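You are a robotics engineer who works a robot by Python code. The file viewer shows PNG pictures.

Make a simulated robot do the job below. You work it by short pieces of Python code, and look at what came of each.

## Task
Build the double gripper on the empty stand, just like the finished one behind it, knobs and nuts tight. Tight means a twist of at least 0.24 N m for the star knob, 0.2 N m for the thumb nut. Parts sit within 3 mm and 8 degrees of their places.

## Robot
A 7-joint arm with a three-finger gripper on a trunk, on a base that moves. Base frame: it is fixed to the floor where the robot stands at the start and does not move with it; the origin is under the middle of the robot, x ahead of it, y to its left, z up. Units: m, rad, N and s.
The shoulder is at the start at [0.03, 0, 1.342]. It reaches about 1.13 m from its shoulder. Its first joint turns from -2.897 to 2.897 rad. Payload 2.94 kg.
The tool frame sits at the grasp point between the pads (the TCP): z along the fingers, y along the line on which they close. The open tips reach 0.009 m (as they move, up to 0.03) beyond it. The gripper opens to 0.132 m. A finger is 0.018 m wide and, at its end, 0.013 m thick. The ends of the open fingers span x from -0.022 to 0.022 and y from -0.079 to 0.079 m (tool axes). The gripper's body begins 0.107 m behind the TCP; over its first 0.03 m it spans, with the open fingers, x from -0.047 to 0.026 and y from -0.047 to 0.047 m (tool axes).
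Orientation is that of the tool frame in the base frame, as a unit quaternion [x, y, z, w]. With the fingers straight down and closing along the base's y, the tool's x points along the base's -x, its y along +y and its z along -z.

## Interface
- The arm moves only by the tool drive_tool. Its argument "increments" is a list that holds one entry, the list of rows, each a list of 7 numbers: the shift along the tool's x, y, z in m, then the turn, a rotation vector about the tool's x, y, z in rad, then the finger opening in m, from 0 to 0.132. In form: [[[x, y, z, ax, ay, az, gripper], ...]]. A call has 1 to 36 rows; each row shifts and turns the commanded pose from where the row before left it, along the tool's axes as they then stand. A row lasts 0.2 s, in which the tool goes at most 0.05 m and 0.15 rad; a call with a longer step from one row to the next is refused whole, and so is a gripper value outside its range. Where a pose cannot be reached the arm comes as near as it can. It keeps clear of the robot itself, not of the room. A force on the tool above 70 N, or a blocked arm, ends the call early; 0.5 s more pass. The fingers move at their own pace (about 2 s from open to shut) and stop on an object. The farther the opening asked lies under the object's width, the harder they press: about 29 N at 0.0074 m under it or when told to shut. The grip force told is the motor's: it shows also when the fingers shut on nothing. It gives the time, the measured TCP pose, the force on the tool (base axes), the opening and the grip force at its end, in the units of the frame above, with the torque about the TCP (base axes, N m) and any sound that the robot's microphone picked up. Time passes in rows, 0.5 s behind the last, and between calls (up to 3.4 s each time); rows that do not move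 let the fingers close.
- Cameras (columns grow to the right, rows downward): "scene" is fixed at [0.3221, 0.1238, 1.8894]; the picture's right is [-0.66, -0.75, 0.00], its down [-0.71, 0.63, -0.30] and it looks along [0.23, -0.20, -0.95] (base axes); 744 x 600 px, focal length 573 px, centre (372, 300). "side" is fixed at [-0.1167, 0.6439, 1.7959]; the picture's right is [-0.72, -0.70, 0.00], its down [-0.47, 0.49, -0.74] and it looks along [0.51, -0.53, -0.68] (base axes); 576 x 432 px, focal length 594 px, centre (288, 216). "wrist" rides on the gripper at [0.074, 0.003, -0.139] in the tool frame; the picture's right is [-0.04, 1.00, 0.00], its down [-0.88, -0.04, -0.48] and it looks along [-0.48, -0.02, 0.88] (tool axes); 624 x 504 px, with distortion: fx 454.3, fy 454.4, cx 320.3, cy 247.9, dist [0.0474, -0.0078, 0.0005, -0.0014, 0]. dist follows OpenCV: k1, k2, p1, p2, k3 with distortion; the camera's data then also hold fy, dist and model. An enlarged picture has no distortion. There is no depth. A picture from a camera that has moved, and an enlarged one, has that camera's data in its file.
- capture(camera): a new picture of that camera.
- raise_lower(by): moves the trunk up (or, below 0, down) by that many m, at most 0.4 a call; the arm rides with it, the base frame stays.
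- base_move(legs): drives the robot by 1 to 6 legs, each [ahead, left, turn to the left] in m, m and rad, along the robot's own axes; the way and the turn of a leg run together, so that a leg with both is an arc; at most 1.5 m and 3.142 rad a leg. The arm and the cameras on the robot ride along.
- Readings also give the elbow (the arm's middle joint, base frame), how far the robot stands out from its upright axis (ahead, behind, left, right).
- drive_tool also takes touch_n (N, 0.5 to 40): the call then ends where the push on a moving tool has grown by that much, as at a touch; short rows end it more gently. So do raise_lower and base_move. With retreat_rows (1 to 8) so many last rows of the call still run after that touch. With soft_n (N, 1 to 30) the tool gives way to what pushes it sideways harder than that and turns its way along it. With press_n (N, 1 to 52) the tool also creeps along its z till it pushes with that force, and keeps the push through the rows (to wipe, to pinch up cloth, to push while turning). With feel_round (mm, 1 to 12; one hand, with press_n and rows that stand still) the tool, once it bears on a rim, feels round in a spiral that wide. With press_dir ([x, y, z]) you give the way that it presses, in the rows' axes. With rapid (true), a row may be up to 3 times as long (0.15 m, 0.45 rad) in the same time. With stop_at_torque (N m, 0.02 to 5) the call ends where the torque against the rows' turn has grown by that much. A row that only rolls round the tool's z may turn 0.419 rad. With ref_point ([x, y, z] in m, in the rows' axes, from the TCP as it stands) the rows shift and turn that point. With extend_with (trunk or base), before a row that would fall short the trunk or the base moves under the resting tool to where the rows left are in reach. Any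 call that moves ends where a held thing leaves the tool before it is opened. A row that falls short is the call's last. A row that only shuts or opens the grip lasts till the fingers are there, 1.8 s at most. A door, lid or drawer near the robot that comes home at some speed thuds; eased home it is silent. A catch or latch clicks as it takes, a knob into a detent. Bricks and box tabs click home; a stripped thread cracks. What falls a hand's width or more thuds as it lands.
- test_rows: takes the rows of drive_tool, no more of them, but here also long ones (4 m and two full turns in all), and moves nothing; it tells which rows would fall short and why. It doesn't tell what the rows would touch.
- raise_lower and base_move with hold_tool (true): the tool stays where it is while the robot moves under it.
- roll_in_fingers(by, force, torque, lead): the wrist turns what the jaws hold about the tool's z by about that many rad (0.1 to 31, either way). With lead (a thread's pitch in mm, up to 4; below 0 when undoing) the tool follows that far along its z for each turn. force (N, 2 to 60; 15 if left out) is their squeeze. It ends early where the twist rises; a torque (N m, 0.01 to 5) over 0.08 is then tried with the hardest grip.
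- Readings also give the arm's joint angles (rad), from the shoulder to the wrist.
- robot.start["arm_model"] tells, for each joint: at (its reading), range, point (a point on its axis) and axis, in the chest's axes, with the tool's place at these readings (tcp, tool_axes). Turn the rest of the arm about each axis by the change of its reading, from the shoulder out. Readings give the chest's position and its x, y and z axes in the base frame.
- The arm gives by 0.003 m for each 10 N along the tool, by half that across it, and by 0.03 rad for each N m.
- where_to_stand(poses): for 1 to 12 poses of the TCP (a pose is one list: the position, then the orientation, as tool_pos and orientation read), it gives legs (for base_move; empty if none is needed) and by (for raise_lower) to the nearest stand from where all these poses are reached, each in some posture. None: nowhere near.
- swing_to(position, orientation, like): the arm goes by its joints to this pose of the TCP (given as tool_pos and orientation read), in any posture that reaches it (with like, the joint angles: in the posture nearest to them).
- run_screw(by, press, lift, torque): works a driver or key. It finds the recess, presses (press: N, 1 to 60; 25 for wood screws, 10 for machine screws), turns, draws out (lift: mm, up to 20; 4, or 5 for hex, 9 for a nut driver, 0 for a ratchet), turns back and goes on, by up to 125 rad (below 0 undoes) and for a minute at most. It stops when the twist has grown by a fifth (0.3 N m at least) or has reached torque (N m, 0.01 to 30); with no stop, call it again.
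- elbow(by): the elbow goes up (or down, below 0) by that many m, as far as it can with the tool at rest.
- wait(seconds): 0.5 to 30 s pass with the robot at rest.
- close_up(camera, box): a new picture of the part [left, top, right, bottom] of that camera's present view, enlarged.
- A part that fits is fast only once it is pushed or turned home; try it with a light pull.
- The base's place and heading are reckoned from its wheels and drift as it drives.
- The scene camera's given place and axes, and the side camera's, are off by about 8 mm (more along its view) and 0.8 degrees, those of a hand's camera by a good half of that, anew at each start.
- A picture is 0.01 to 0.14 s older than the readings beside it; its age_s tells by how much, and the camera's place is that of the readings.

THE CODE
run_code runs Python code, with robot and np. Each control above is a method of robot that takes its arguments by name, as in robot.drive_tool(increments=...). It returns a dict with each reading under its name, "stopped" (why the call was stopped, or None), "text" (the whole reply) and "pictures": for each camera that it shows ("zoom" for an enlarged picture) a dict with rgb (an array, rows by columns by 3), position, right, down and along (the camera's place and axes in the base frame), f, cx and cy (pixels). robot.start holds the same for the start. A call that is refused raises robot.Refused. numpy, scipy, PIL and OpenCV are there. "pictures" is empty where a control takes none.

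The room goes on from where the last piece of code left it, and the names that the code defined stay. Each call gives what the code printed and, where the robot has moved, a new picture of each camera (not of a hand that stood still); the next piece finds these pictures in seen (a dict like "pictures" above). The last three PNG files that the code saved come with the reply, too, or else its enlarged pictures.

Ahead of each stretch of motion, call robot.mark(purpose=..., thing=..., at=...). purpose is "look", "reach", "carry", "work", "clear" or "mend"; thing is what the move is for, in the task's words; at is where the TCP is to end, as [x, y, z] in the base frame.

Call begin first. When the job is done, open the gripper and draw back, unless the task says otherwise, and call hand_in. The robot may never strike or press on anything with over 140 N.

Request:
begin()

```text
The code runs in /workdir/runs/start0.
t: 0.0
tool_pos: [0.3532, -0.3957, 1.1716]
orientation: [0.0, 1.0, 0.001, -0.001]
wrist_force: [-0.1, 0.4, -0.8]
wrist_torque: [0.01, -0.02, 0.0]
gripper_width: 0.1318
gripper_force: 0.1
joint angles: [0.89, 0.14, 0.492, 1.77, 0.002, 0.74, -0.892]
elbow: [0.1526, -0.1522, 1.7227]
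trunk travel left (down, up): [-0.405, 0.135]
robot x, y, heading: [-0.001, -0.003, 0.005]
stands out: [0.417, 0.27, 0.27, 0.484]
chest position: [0.0037, -0.0024, 1.3413]
chest axes: [[1.0, 0.0, -0.0028], [0.0, 1.0, 0.0019], [0.0028, -0.0019, 1.0]]
at 0 s; pictures: scene, wrist, side
```

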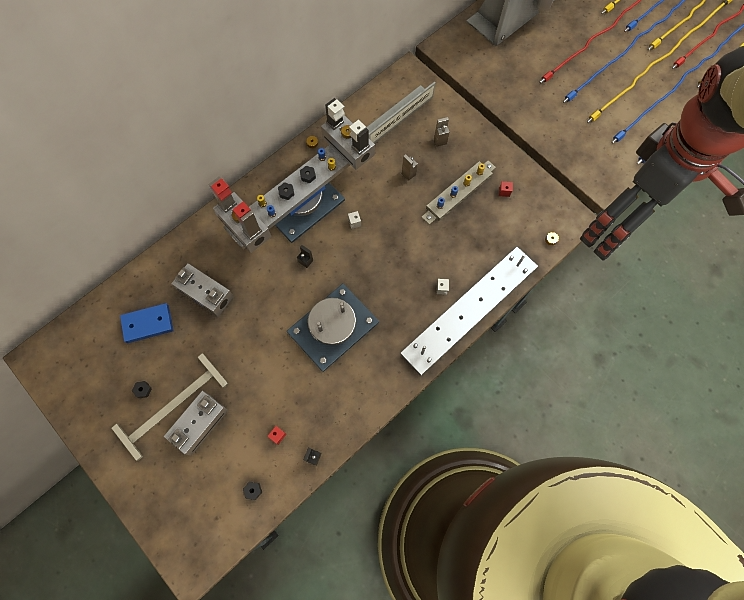

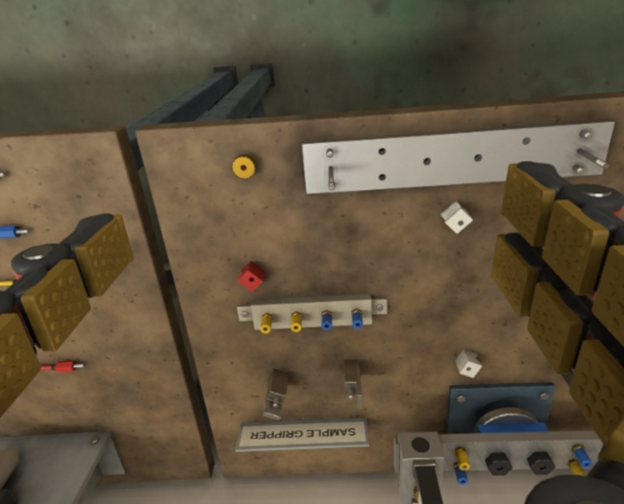

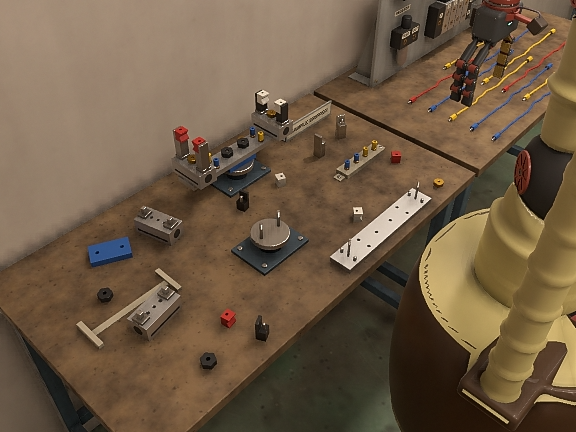

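```python
print(robot.start.keys())
for k,v in robot.start.items():
    if k not in('pictures',): print(k, v)
for c,p in robot.start['pictures'].items():
    print(c,{k:(v if k!='rgb' else v.shape) for k,v in p.items()})
r=robot.close_up(camera='scene',box=[200,80,400,260])
print(r['text'])
r=robot.close_up(camera='side',box=[160,75,310,205])
```

```text
dict_keys(['stopped', 'text', 't', 'tool_pos', 'orientation', 'wrist_force', 'wrist_torque', 'gripper_width', 'gripper_force', 'joint angles', 'elbow', 'trunk travel left (down, up)', 'robot x, y, heading', 'stands out', 'chest position', 'chest axes', 'pictures', 'arm_model'])
stopped None
text t: 0.0
tool_pos: [0.3532, -0.3957, 1.1716]
orientation: [0.0, 1.0, 0.001, -0.001]
wrist_force: [-0.1, 0.4, -0.8]
wrist_torque: [0.01, -0.02, 0.0]
gripper_width: 0.1318
gripper_force: 0.1
joint angles: [0.89, 0.14, 0.492, 1.77, 0.002, 0.74, -0.892]
elbow: [0.1526, -0.1522, 1.7227]
trunk travel left (down, up): [-0.405, 0.135]
robot x, y, heading: [-0.001, -0.003, 0.005]
stands out: [0.417, 0.27, 0.27, 0.484]
chest position: [0.0037, -0.0024, 1.3413]
chest axes: [[1.0, 0.0, -0.0028], [0.0, 1.0, 0.0019], [0.0028, -0.0019, 1.0]]
t 0.0
tool_pos [0.3532, -0.3957, 1.1716]
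orientation [0.0, 1.0, 0.001, -0.001]
wrist_force [-0.1, 0.4, -0.8]
wrist_torque [0.01, -0.02, 0.0]
gripper_width 0.1318
gripper_force 0.1
joint angles [0.89, 0.14, 0.492, 1.77, 0.002, 0.74, -0.892]
elbow [0.1526, -0.1522, 1.7227]
trunk travel left (down, up) [-0.405, 0.135]
robot x, y, heading [-0.001, -0.003, 0.005]
stands out [0.417, 0.27, 0.27, 0.484]
chest position [0.0037, -0.0024, 1.3413]
chest axes [[1.0, 0.0, -0.0028], [0.0, 1.0, 0.0019], [0.0028, -0.0019, 1.0]]
arm_model {'at': [0.89082, 0.13875, 0.49218, 1.76959, 0.00122, 0.73932, -0.89169], 'range': [[-2.86234, 2.86234], [-1.46608, 2.05949], [-0.45379, 1.65806], [0.03491, 2.56563], [-2.86234, 2.86234], [-2.00713, 2.00713], [-3.00197, 3.00197]], 'point': [[0.0267, 0.0022, -0.1769], [0.0262, 0.0026, 0.0011], [0.045, -0.021, 0.2227], [0.1486, -0.1494, 0.3793], [0.2242, -0.2427, 0.3103], [0.3439, -0.3905, 0.1038], [0.3442, -0.3907, 0.0338]], 'axis': [[0.0028, -0.0019, -1.0], [0.7776, 0.6288, 0.001], [0.7776, 0.6288, 0.001], [0.7776, 0.6288, 0.001], [0.4266, -0.5264, -0.7355], [0.7781, 0.6281, 0.0018], [0.0046, -0.0029, -1.0]], 'slides': [False, False, False, False, False, False, False], 'tcp': [0.3452, -0.3913, -0.1642], 'tool_axes': [[-1.0, -0.0001, -0.0046], [-0.0001, 1.0, -0.0029], [0.0046, -0.0029, -1.0]]}
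scene {'position': array([0.3221, 0.1238, 1.8894]), 'right': array([-0.6625, -0.749 ,  0.    ]), 'down': array([-0.7143,  0.6318, -0.301 ]), 'along': array([ 0.2254, -0.1994, -0.9536]), 'f': 572.9, 'cx': 372.0, 'cy': 300.0, 'age_s': 0.106, 'rgb': (600, 744, 3)}
wrist {'position': array([ 0.2788, -0.3915,  1.3112]), 'right': array([0.0445, 0.999 , 0.0021]), 'down': array([ 0.879 , -0.0402,  0.475 ]), 'along': array([ 0.4747, -0.0193, -0.8799]), 'f': 454.3, 'cx': 320.3, 'cy': 247.9, 'fy': 454.4, 'dist': array([ 0.0474, -0.0078,  0.0005, -0.0014,  0.    ]), 'model': 'radial', 'age_s': 0.122, 'rgb': (504, 624, 3)}
side {'position': array([-0.1167,  0.6439,  1.7959]), 'right': array([-0.7176, -0.6965,  0.    ]), 'down': array([-0.4718,  0.4862, -0.7355]), 'along': array([ 0.5123, -0.5278, -0.6775]), 'f': 593.5, 'cx': 288.0, 'cy': 216.0, 'age_s': 0.118, 'rgb': (432, 576, 3)}
3.33 times; it has an f, cx and cy of its own
at 0 s; pictures: 002_zoom.png, 003_zoom.png
```

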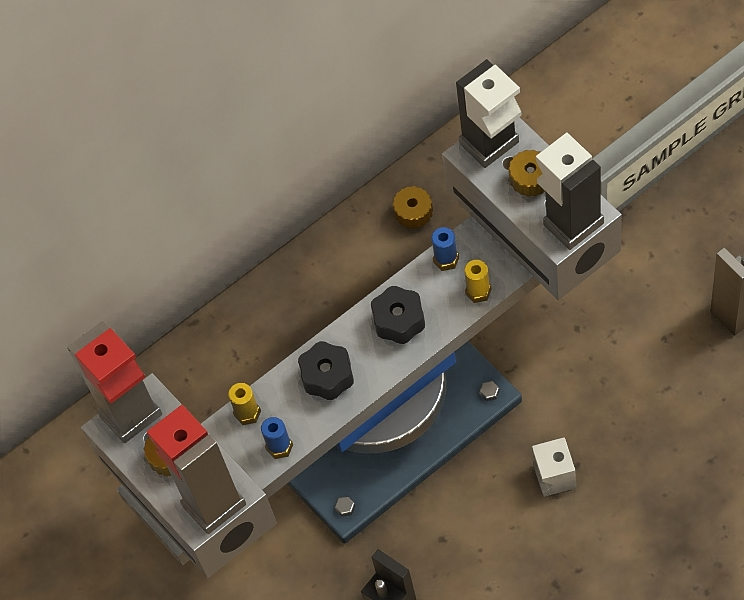

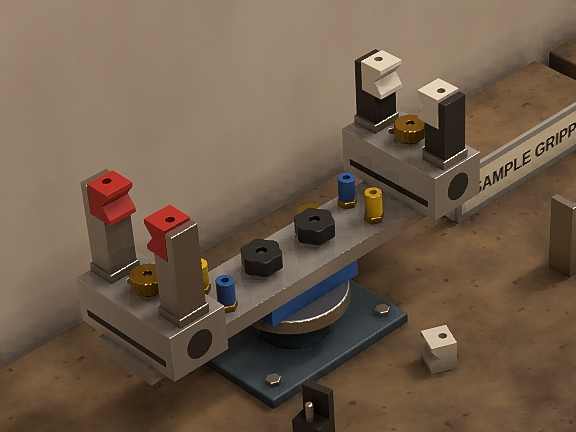

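```python
from PIL import Image
Z={}
def cu(cam,box,name=None,save=True):
    r=robot.close_up(camera=cam,box=list(map(int,box)))
    p=r['pictures']['zoom']
    if name:
        Z[name]=p
        if save: Image.fromarray(p['rgb']).save(name+'.png')
    return p
cu('scene',[100,250,260,380],'a1');cu('scene',[100,340,260,470],'a2');cu('scene',[225,400,345,510],'a3')
```

```text
at 0 s; pictures: a1.png, a2.png, a3.png
```

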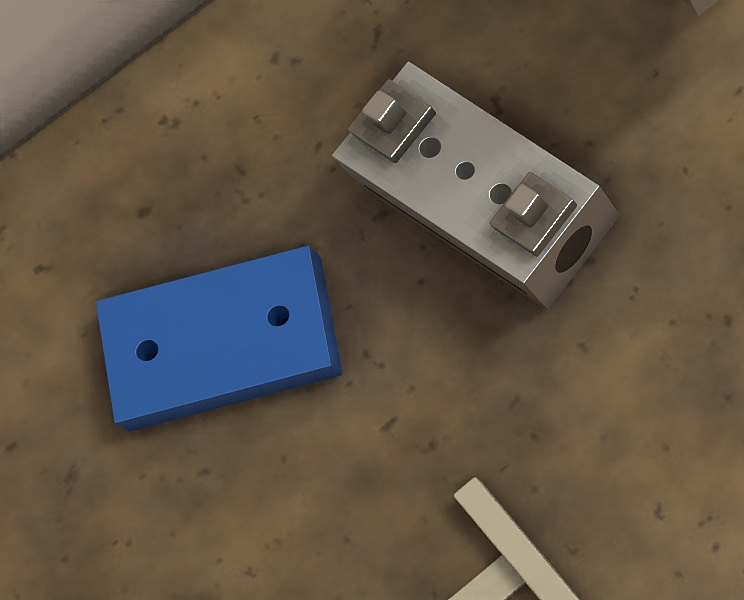

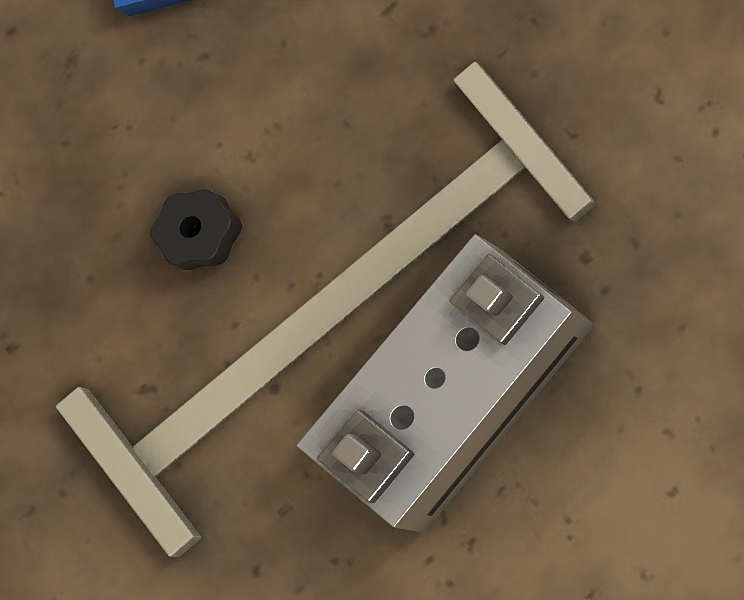

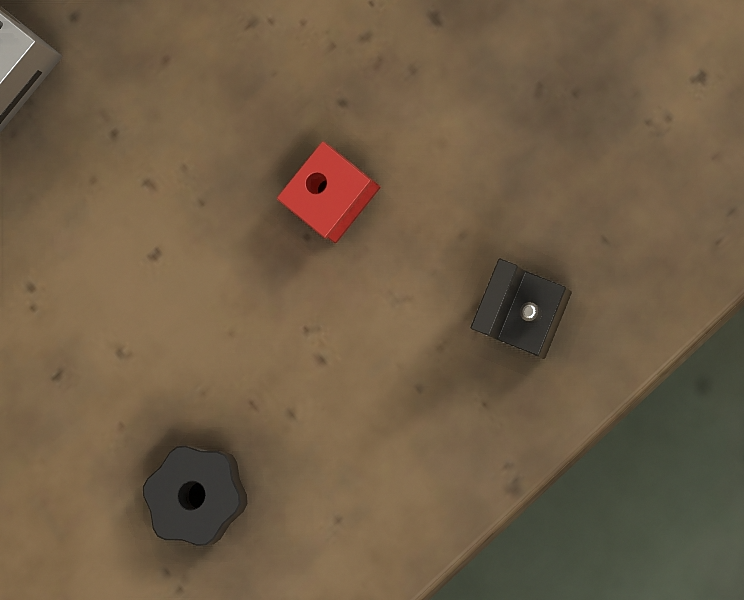

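```python
cu('scene',[270,230,400,380],'b1');cu('scene',[390,225,570,385],'b2');cu('scene',[390,105,530,230],'b3')
```

```text
at 0 s; pictures: b1.png, b2.png, b3.png
```

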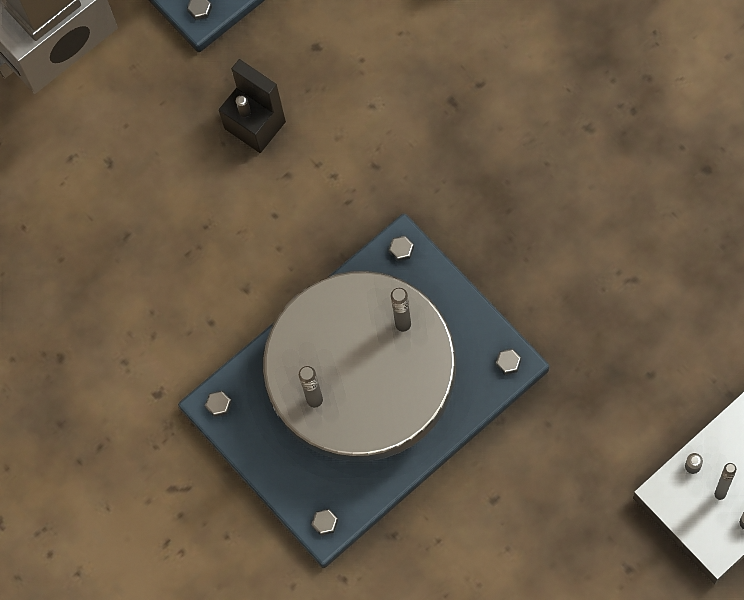

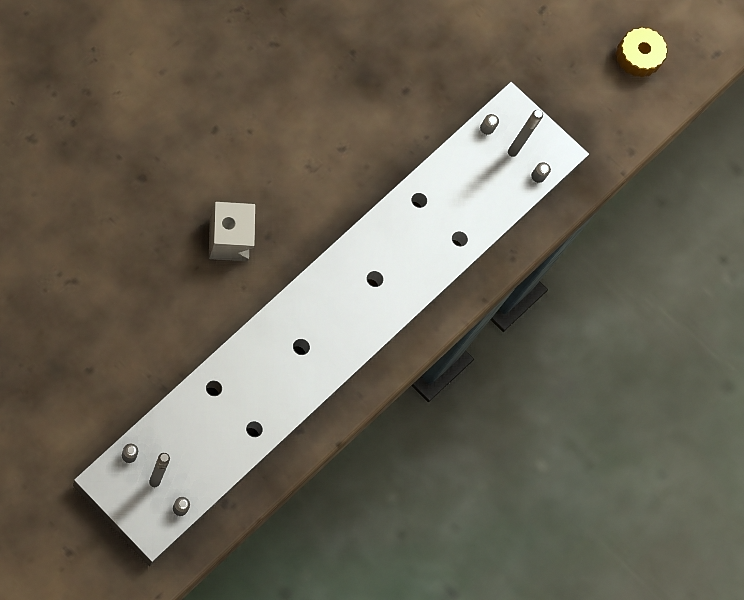

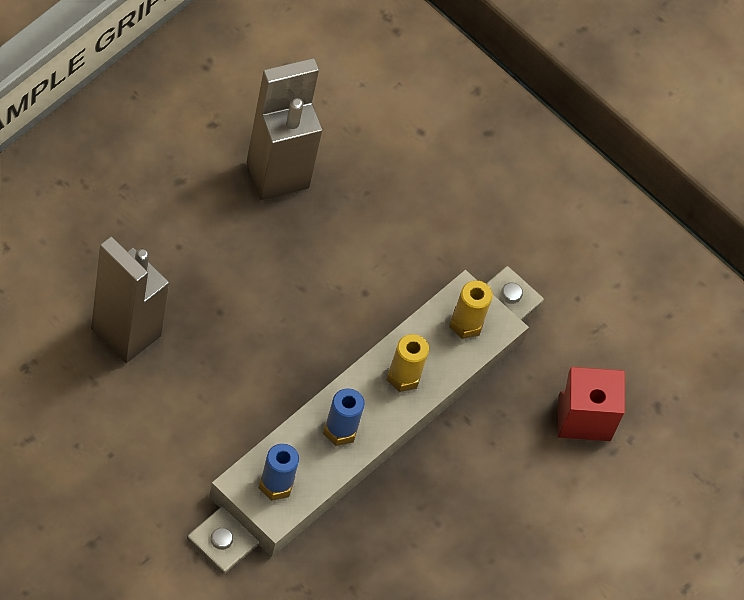

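```python
cu('side',[70,190,200,290],'c1');cu('side',[120,270,290,380],'c2');cu('side',[220,165,320,280],'c3')
```

```text
at 0 s; pictures: c1.png, c2.png, c3.png
```

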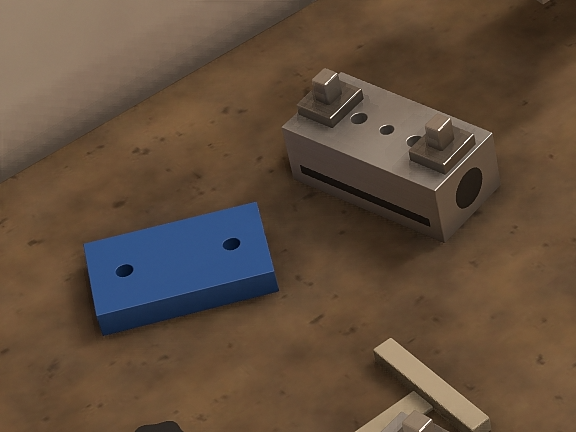

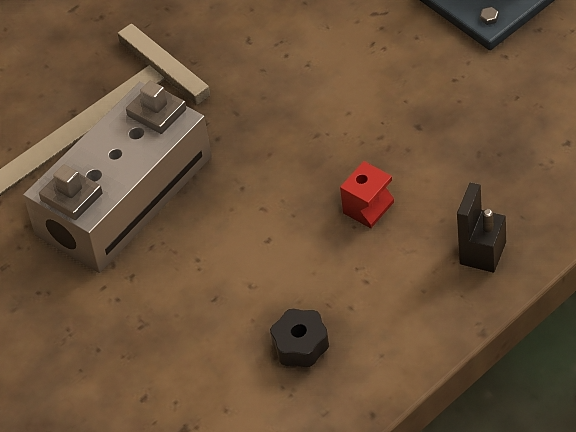

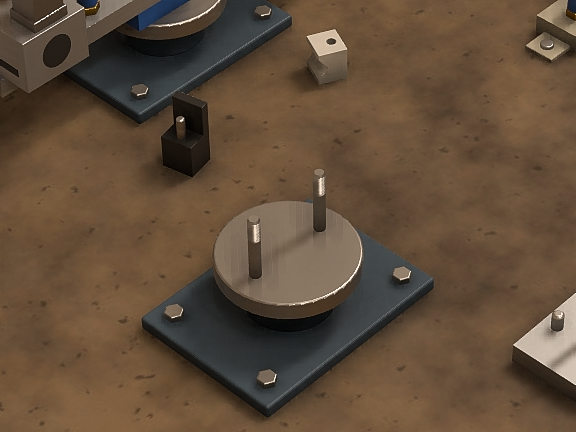

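```python
cu('side',[320,170,450,280],'d1');cu('side',[305,105,410,190],'d2');cu('wrist',[380,370,624,504],'d3')
```

```text
at 0 s; pictures: d1.png, d2.png, d3.png
```

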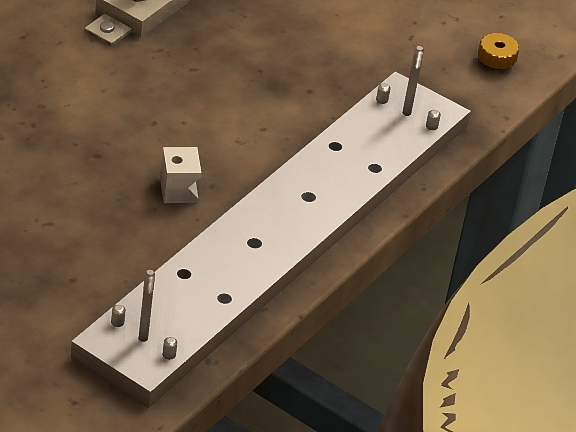

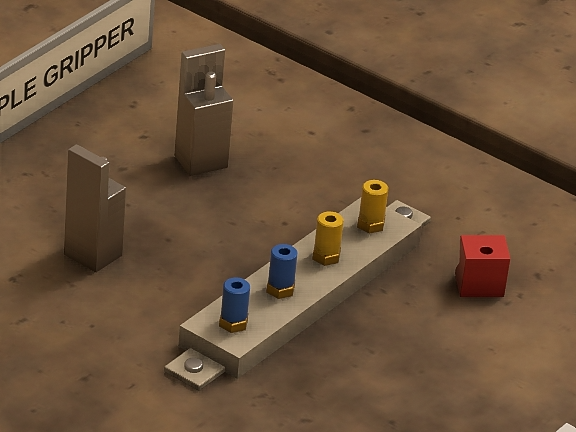

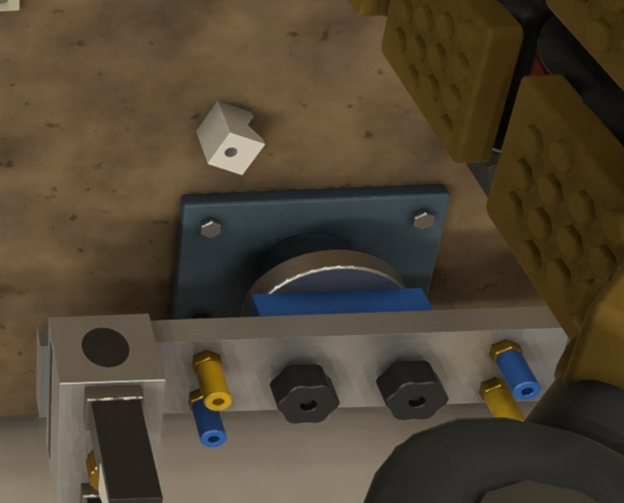

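```python
import time, pickle, cv2
t0=time.time()
p=cu('scene',[200,150,324,250],'t',save=False)
print({k:(v if k!='rgb' else v.shape) for k,v in p.items()}, time.time()-t0)
p=cu('side',[160,120,256,192],'t2',save=False)
print({k:(v if k!='rgb' else v.shape) for k,v in p.items()}, time.time()-t0)
p=cu('wrist',[400,400,504,484],'t3',save=False)
print({k:(v if k!='rgb' else v.shape) for k,v in p.items()}, time.time()-t0)
import os; print(os.getcwd(), os.listdir('.'))
```

```text
{'position': array([0.3221, 0.1238, 1.8894]), 'right': array([-0.6625, -0.749 ,  0.    ]), 'down': array([-0.7143,  0.6318, -0.301 ]), 'along': array([ 0.2254, -0.1994, -0.9536]), 'f': 3437.3, 'cx': 1032.0, 'cy': 900.0, 'age_s': 0.106, 'rgb': (600, 744, 3)} 0.6216387748718262
{'position': array([-0.1167,  0.6439,  1.7959]), 'right': array([-0.7176, -0.6965,  0.    ]), 'down': array([-0.4718,  0.4862, -0.7355]), 'along': array([ 0.5123, -0.5278, -0.6775]), 'f': 3560.7, 'cx': 768.0, 'cy': 576.0, 'age_s': 0.118, 'rgb': (432, 576, 3)} 0.922452449798584
{'position': array([ 0.2788, -0.3915,  1.3112]), 'right': array([0.0445, 0.999 , 0.0021]), 'down': array([ 0.879 , -0.0402,  0.475 ]), 'along': array([ 0.4747, -0.0193, -0.8799]), 'f': 2753.2, 'cx': -477.7, 'cy': -909.8, 'age_s': 0.122, 'rgb': (503, 624, 3)} 1.3208487033843994
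/workdir/runs/start0 ['a1.png', 'now.json', '.link', 'a3.png', 'a2.png', '.new', '.mark', 'c2.png', 'd3.png', 'd2.png', '.shown', 'b2.png', 'printed.txt', 'c1.png', 'c3.png', 'pics', 'd1.png', 'b3.png', 'b1.png']
at 0 s; pictures: 016_zoom.png, 017_zoom.png, 018_zoom.png
```

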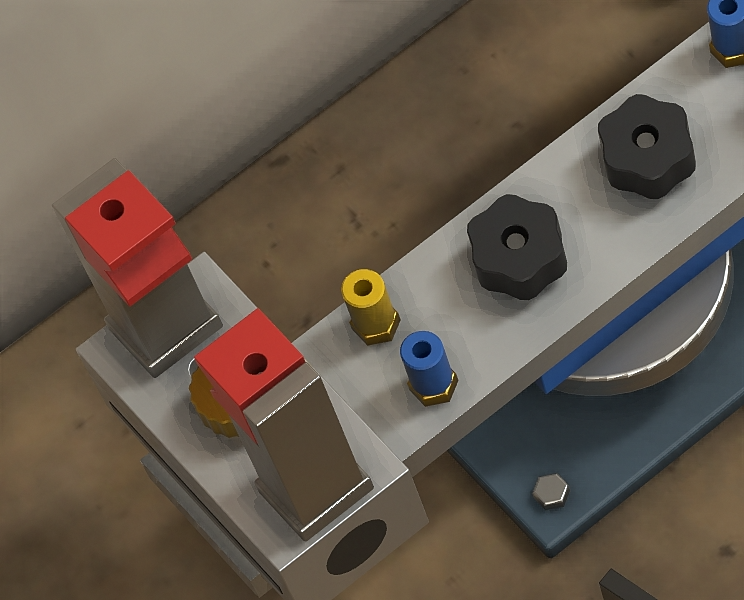

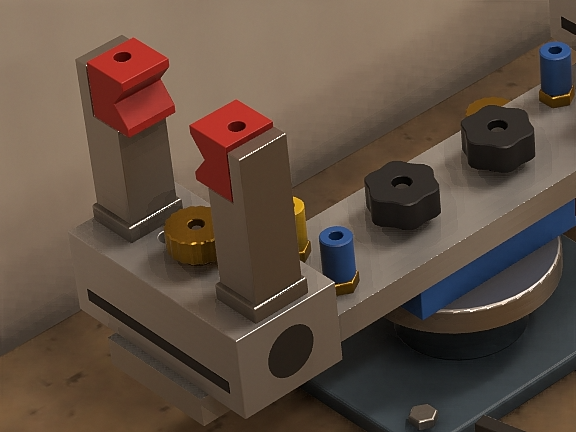

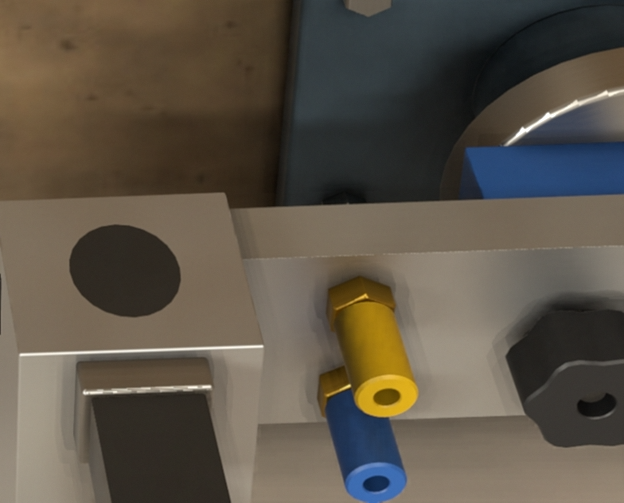

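```python
def mosaic(cam,W,H,nx=6,ny=6,sel=None):
    w,h=W//6,H//6
    M=np.zeros((H*6,W*6,3),np.uint8); info=None
    for i in range(6):
        for j in range(6):
            if sel and not sel(i,j): continue
            p=robot.close_up(camera=cam,box=[i*w,j*h,(i+1)*w,(j+1)*h])['pictures']['zoom']
            im=p['rgb']
            M[j*H:j*H+im.shape[0],i*W:i*W+im.shape[1]]=im
            if info is None:
                info={k:v for k,v in p.items() if k!='rgb'}; info['cx']+=i*W; info['cy']+=j*H
    info['rgb']=M
    return info
MS=mosaic('scene',744,600); MD=mosaic('side',576,432)
print({k:v for k,v in MS.items() if k!='rgb'}); print({k:v for k,v in MD.items() if k!='rgb'})
np.save('ms0.npy',MS['rgb']); np.save('md0.npy',MD['rgb'])
def crop(M,box,name,scale=1,grid=50,pts=None):
    im=M['rgb'] if isinstance(M,dict) else M
    x0,y0,x1,y1=map(int,box)
    x0=max(x0,0);y0=max(y0,0)
    c=im[y0:y1,x0:x1].copy()
    c=cv2.resize(c,None,fx=scale,fy=scale,interpolation=cv2.INTER_CUBIC if scale>=1 else cv2.INTER_AREA)
    if grid:
        for x in range((x0//grid+1)*grid,x1,grid):
            X=int((x-x0)*scale); cv2.line(c,(X,0),(X,8),(0,255,255),1); cv2.putText(c,str(x),(X-16,20),0,0.36,(0,255,255),1)
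        for y in range((y0//grid+1)*grid,y1,grid):
            Y=int((y-y0)*scale); cv2.line(c,(0,Y),(8,Y),(0,255,255),1); cv2.putText(c,str(y),(10,Y+4),0,0.36,(0,255,255),1)
    if pts is not None:
        for q in pts:
            cv2.drawMarker(c,(int(round((q[0]-x0)*scale-0.5)),int(round((q[1]-y0)*scale-0.5))),(0,255,0),cv2.MARKER_CROSS,7,1)
    if name: Image.fromarray(c).save(name+'.png')
    return c
crop(MS,[1200,500,2400,1550],'s1',1,100)
crop(MD,[980,480,1880,1220],'s2',1.3,100)
```

```text
{'position': array([0.3221, 0.1238, 1.8894]), 'right': array([-0.6625, -0.749 ,  0.    ]), 'down': array([-0.7143,  0.6318, -0.301 ]), 'along': array([ 0.2254, -0.1994, -0.9536]), 'f': 3437.3, 'cx': 2232.0, 'cy': 1800.0, 'age_s': 0.106}
{'position': array([-0.1167,  0.6439,  1.7959]), 'right': array([-0.7176, -0.6965,  0.    ]), 'down': array([-0.4718,  0.4862, -0.7355]), 'along': array([ 0.5123, -0.5278, -0.6775]), 'f': 3560.7, 'cx': 1728.0, 'cy': 1296.0, 'age_s': 0.118}
at 0 s; pictures: s1.png, s2.png
```

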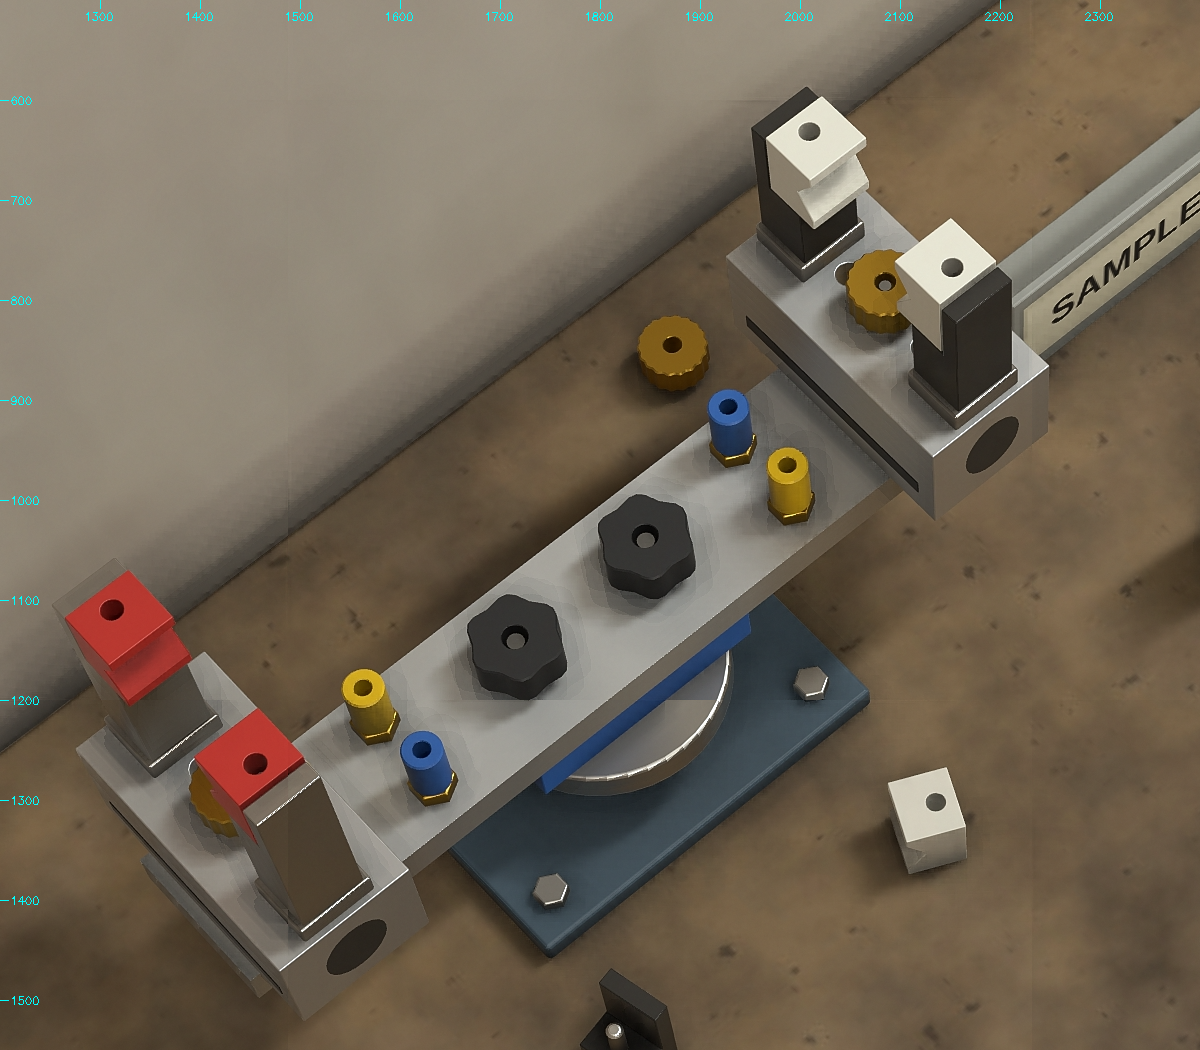

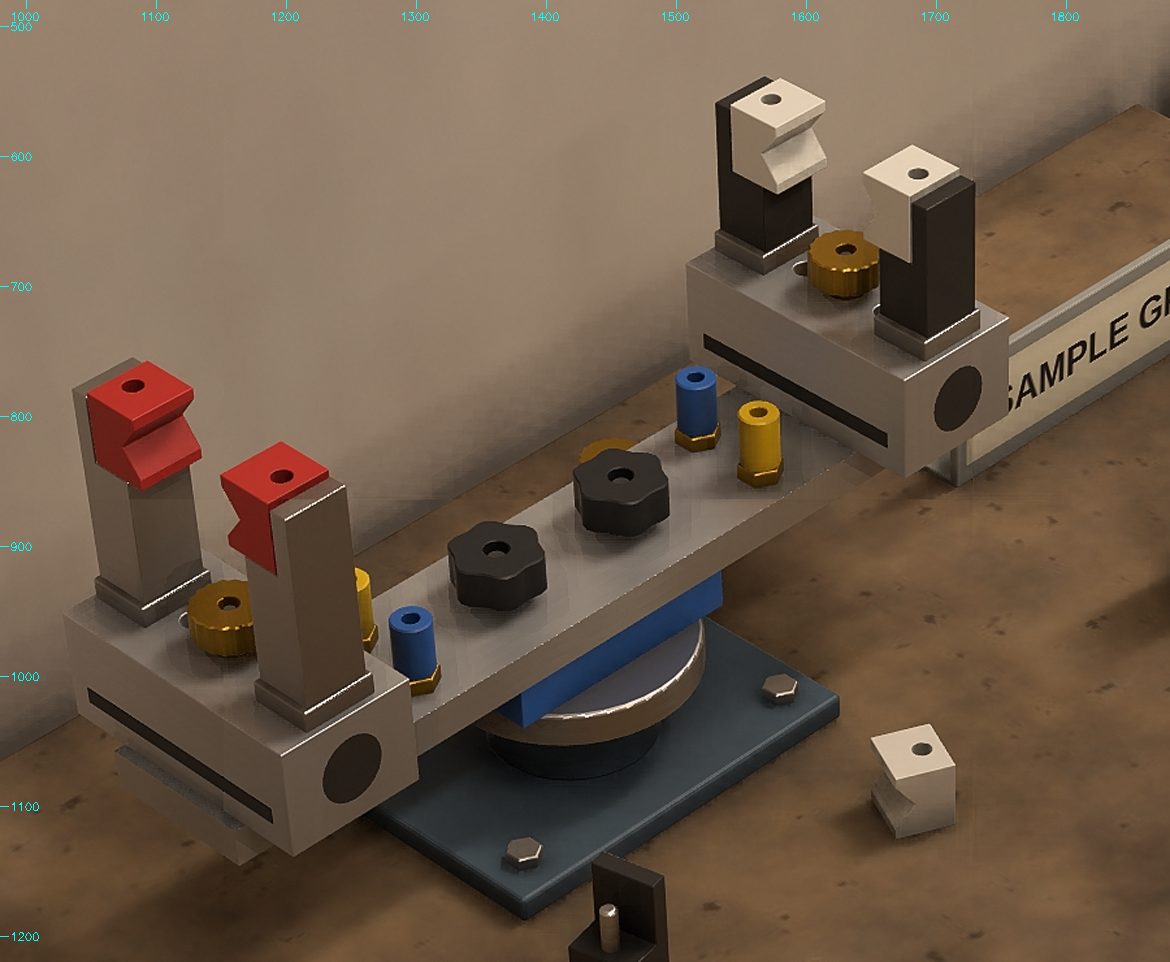

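```python
def wmosaic(box=(0,0,624,504),S=4,cam='wrist'):
    # undistorted mosaic at S x
    f0,cx0,cy0=454.3,320.3,247.9
    W,H=624*S,504*S
    M=np.zeros((H,W,3),np.uint8); info=None
    w,h=624/S,504/S
    xs=np.arange(box[0],box[2]-1,w*0.9); ys=np.arange(box[1],box[3]-1,h*0.9)
    for x in xs:
        for y in ys:
            x_=min(x,624-w); y_=min(y,504-h)
            p=robot.close_up(camera=cam,box=[int(x_),int(y_),int(x_+w),int(y_+h)])['pictures']['zoom']
            s=f0*S/p['f']
            # continuous coords (pixel centre at +0.5)
            A=np.array([[s,0,cx0*S-s*p['cx']+0.5*s-0.5],[0,s,cy0*S-s*p['cy']+0.5*s-0.5]])
            im=cv2.warpAffine(p['rgb'],A,(W,H),flags=cv2.INTER_LINEAR)
            m=cv2.warpAffine(np.full(p['rgb'].shape[:2],255,np.uint8),A,(W,H),flags=cv2.INTER_LINEAR)==255
            M[m]=im[m]
            info={k:v for k,v in p.items() if k!='rgb'}
    info.update(f=f0*S,cx=cx0*S,cy=cy0*S,rgb=M)
    return info
MW0=wmosaic()
crop(MW0,[800,450,2496,1250],'w1',0.8,100)
crop(MW0,[800,1150,2496,2016],'w2',0.8,100)
```

```text
at 0 s; pictures: w1.png, w2.png
```

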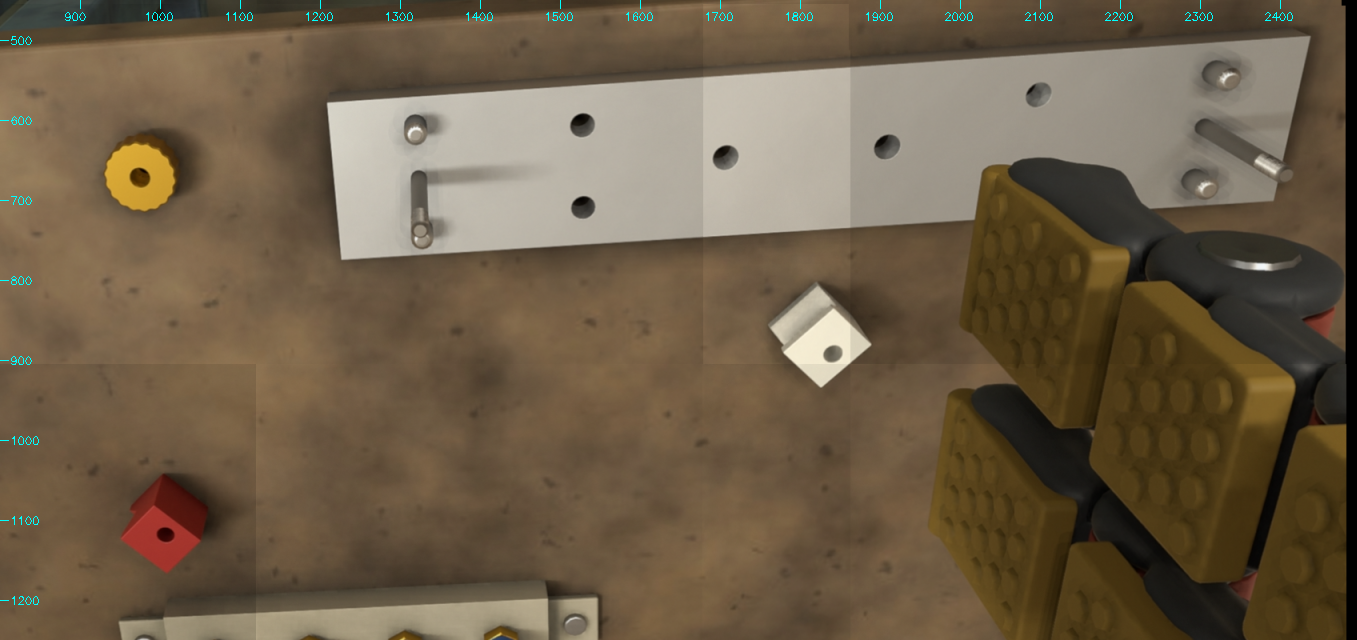

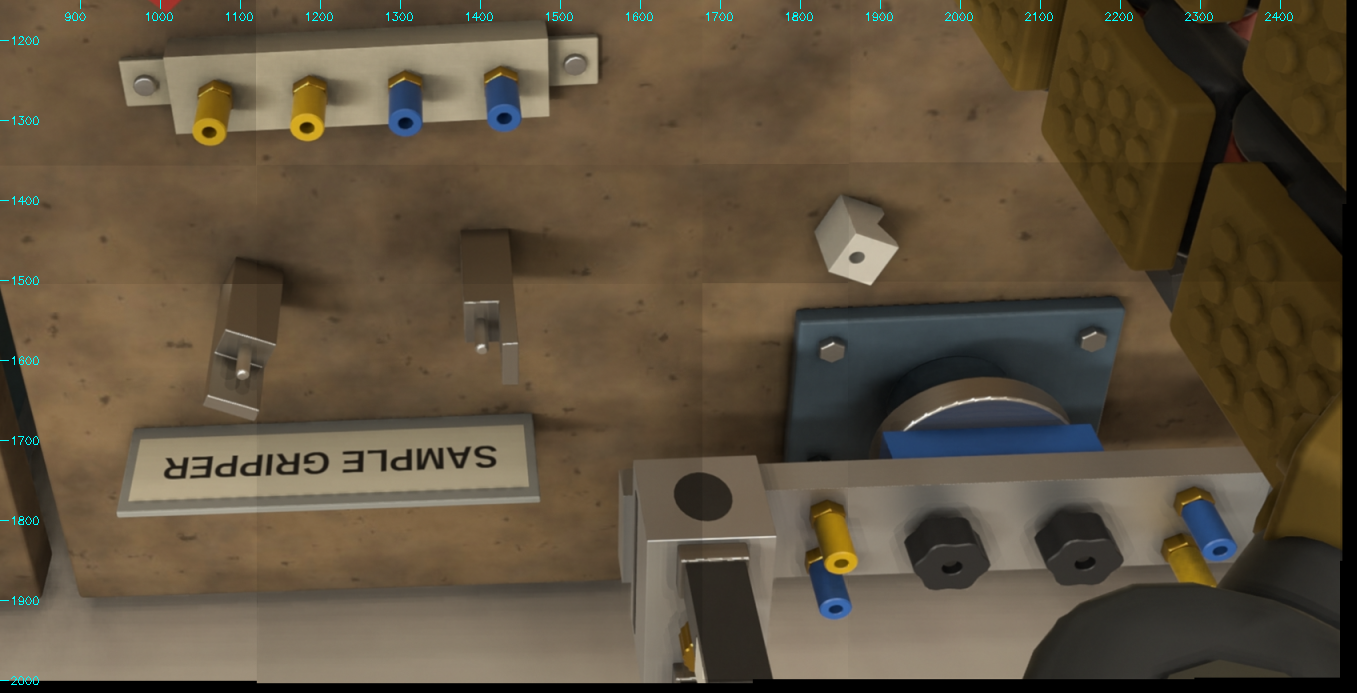

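```python
crop(MS,[2350,1350,3450,2300],'s1',1,100)
crop(MD,[1950,1020,2720,1660],'s2',1.4,100)
crop(MS,[2350,650,3200,1400],'s3',1.2,100)
```

```text
at 0 s; pictures: s1.png, s2.png, s3.png
```

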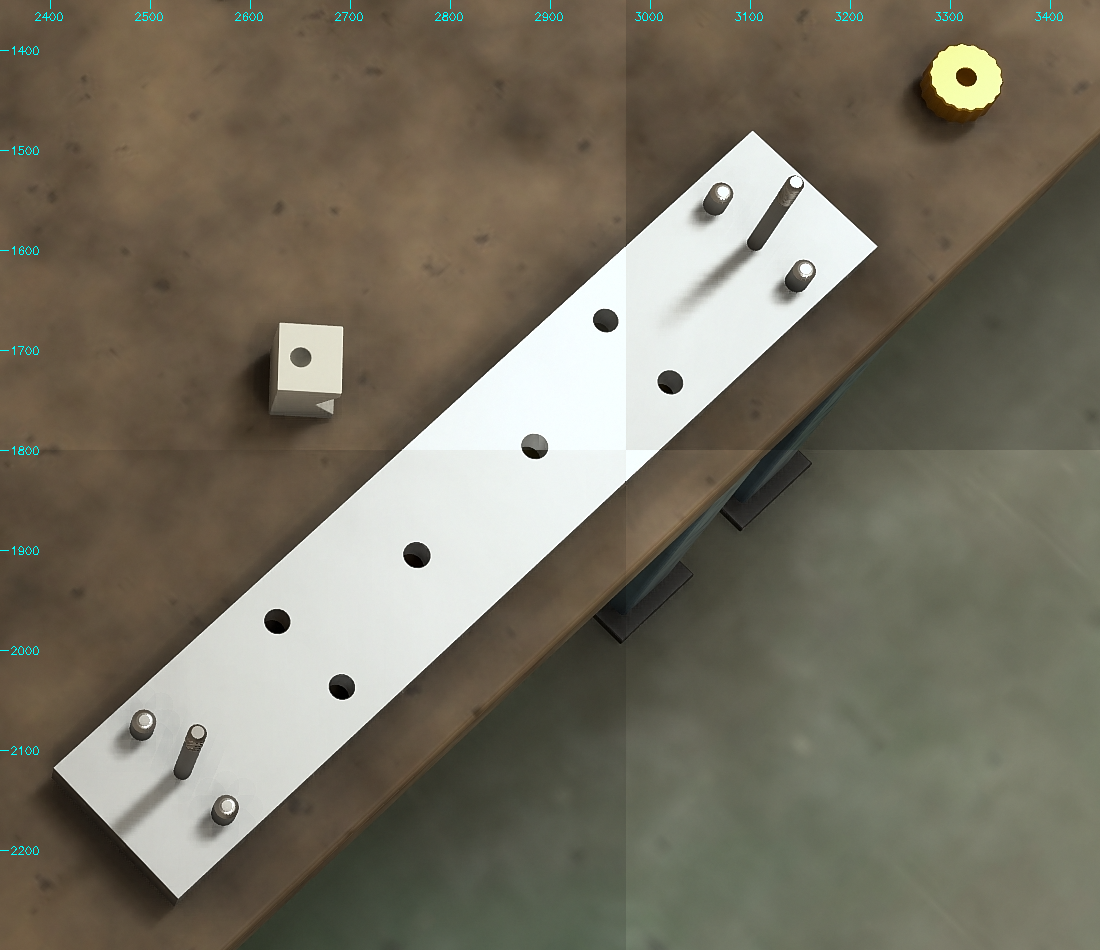

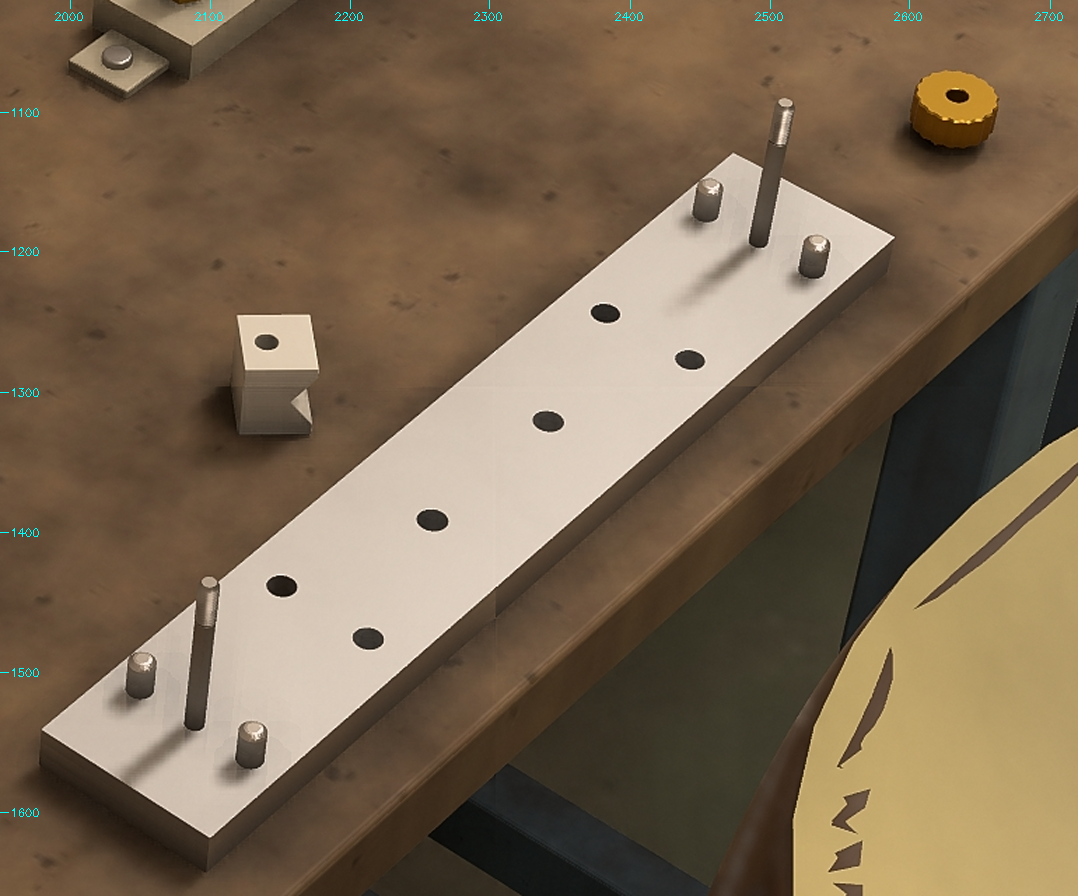

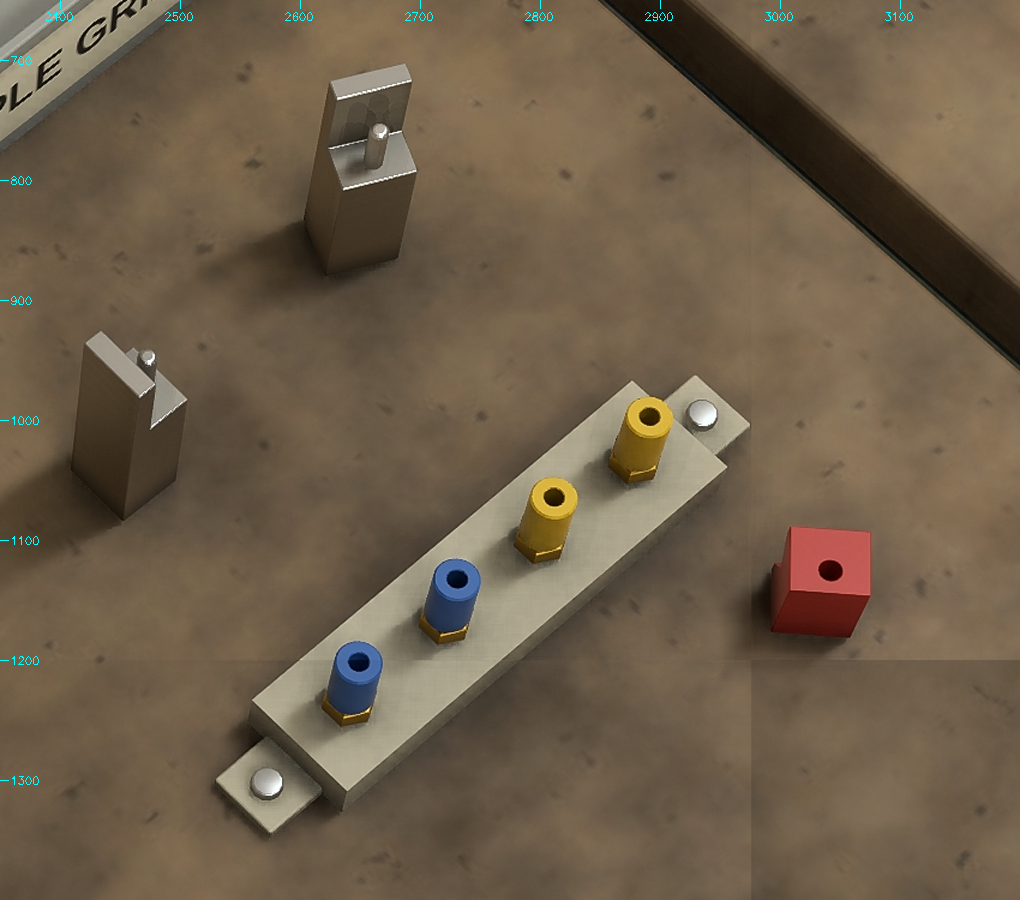

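```python
crop(MD,[1830,640,2470,1130],'s1',1.6,100)
crop(MS,[1650,1400,2350,2280],'s2',1.1,100)
crop(MD,[1350,1100,1900,1660],'s3',1.6,100)
```

```text
at 0 s; pictures: s1.png, s2.png, s3.png
```

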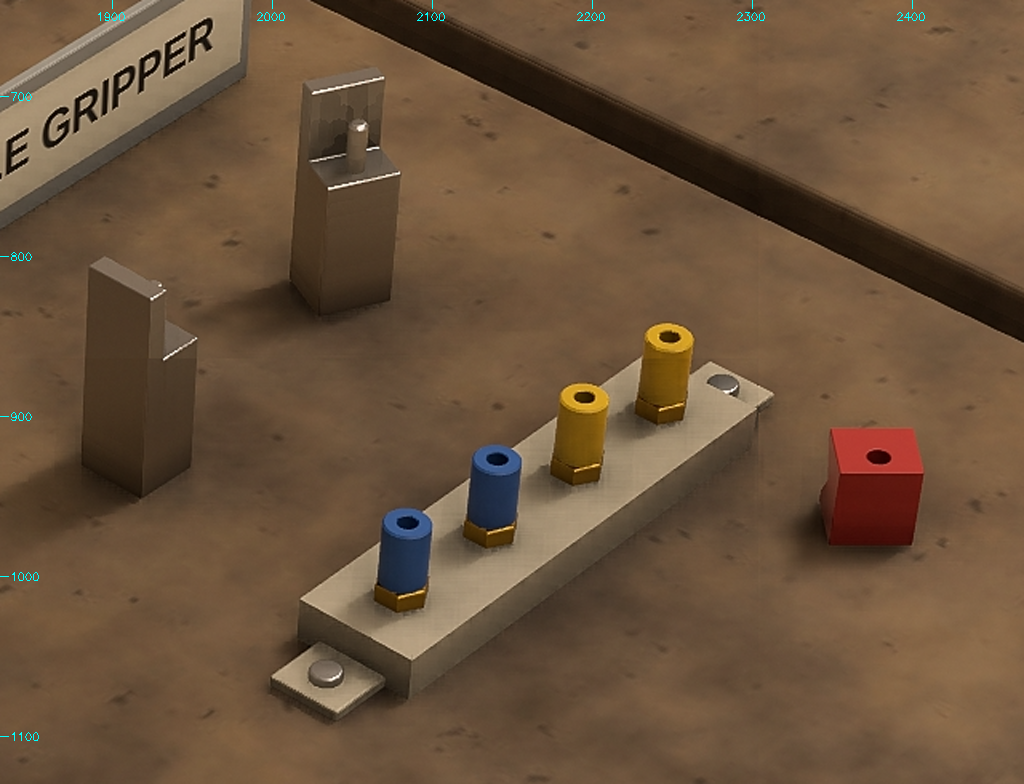

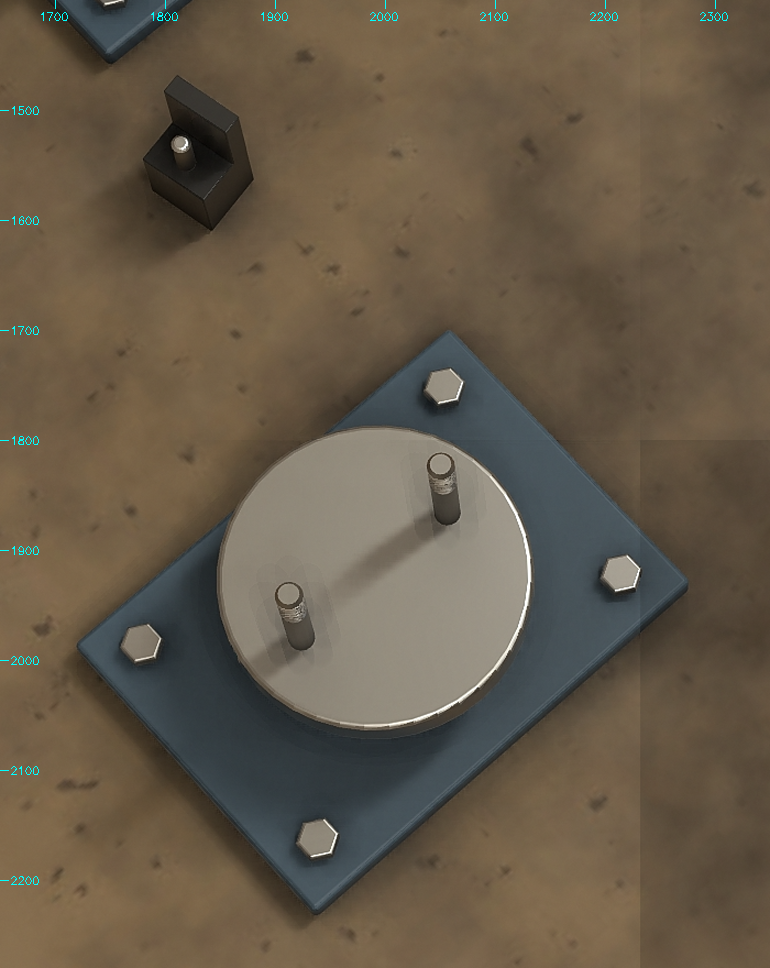

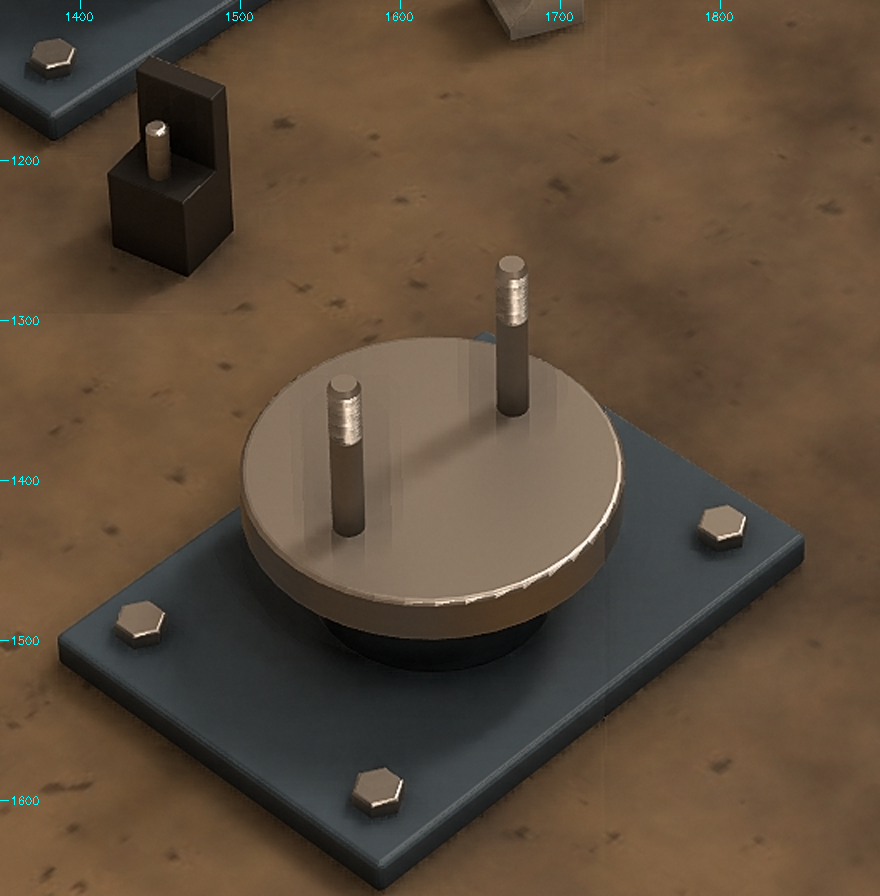

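```python
crop(MS,[650,1530,1450,2800],'s1',0.9,100)
crop(MD,[430,1180,1180,2120],'s2',1.2,100)
a=crop(MS,[1400,2500,2000,3050],None,1.2,100);b=crop(MD,[1150,1820,1700,2250],None,660/430,100)
Image.fromarray(np.hstack([a[:660],b[:660]])).save('s3.png')
```

```text
at 0 s; pictures: s1.png, s2.png, s3.png
```

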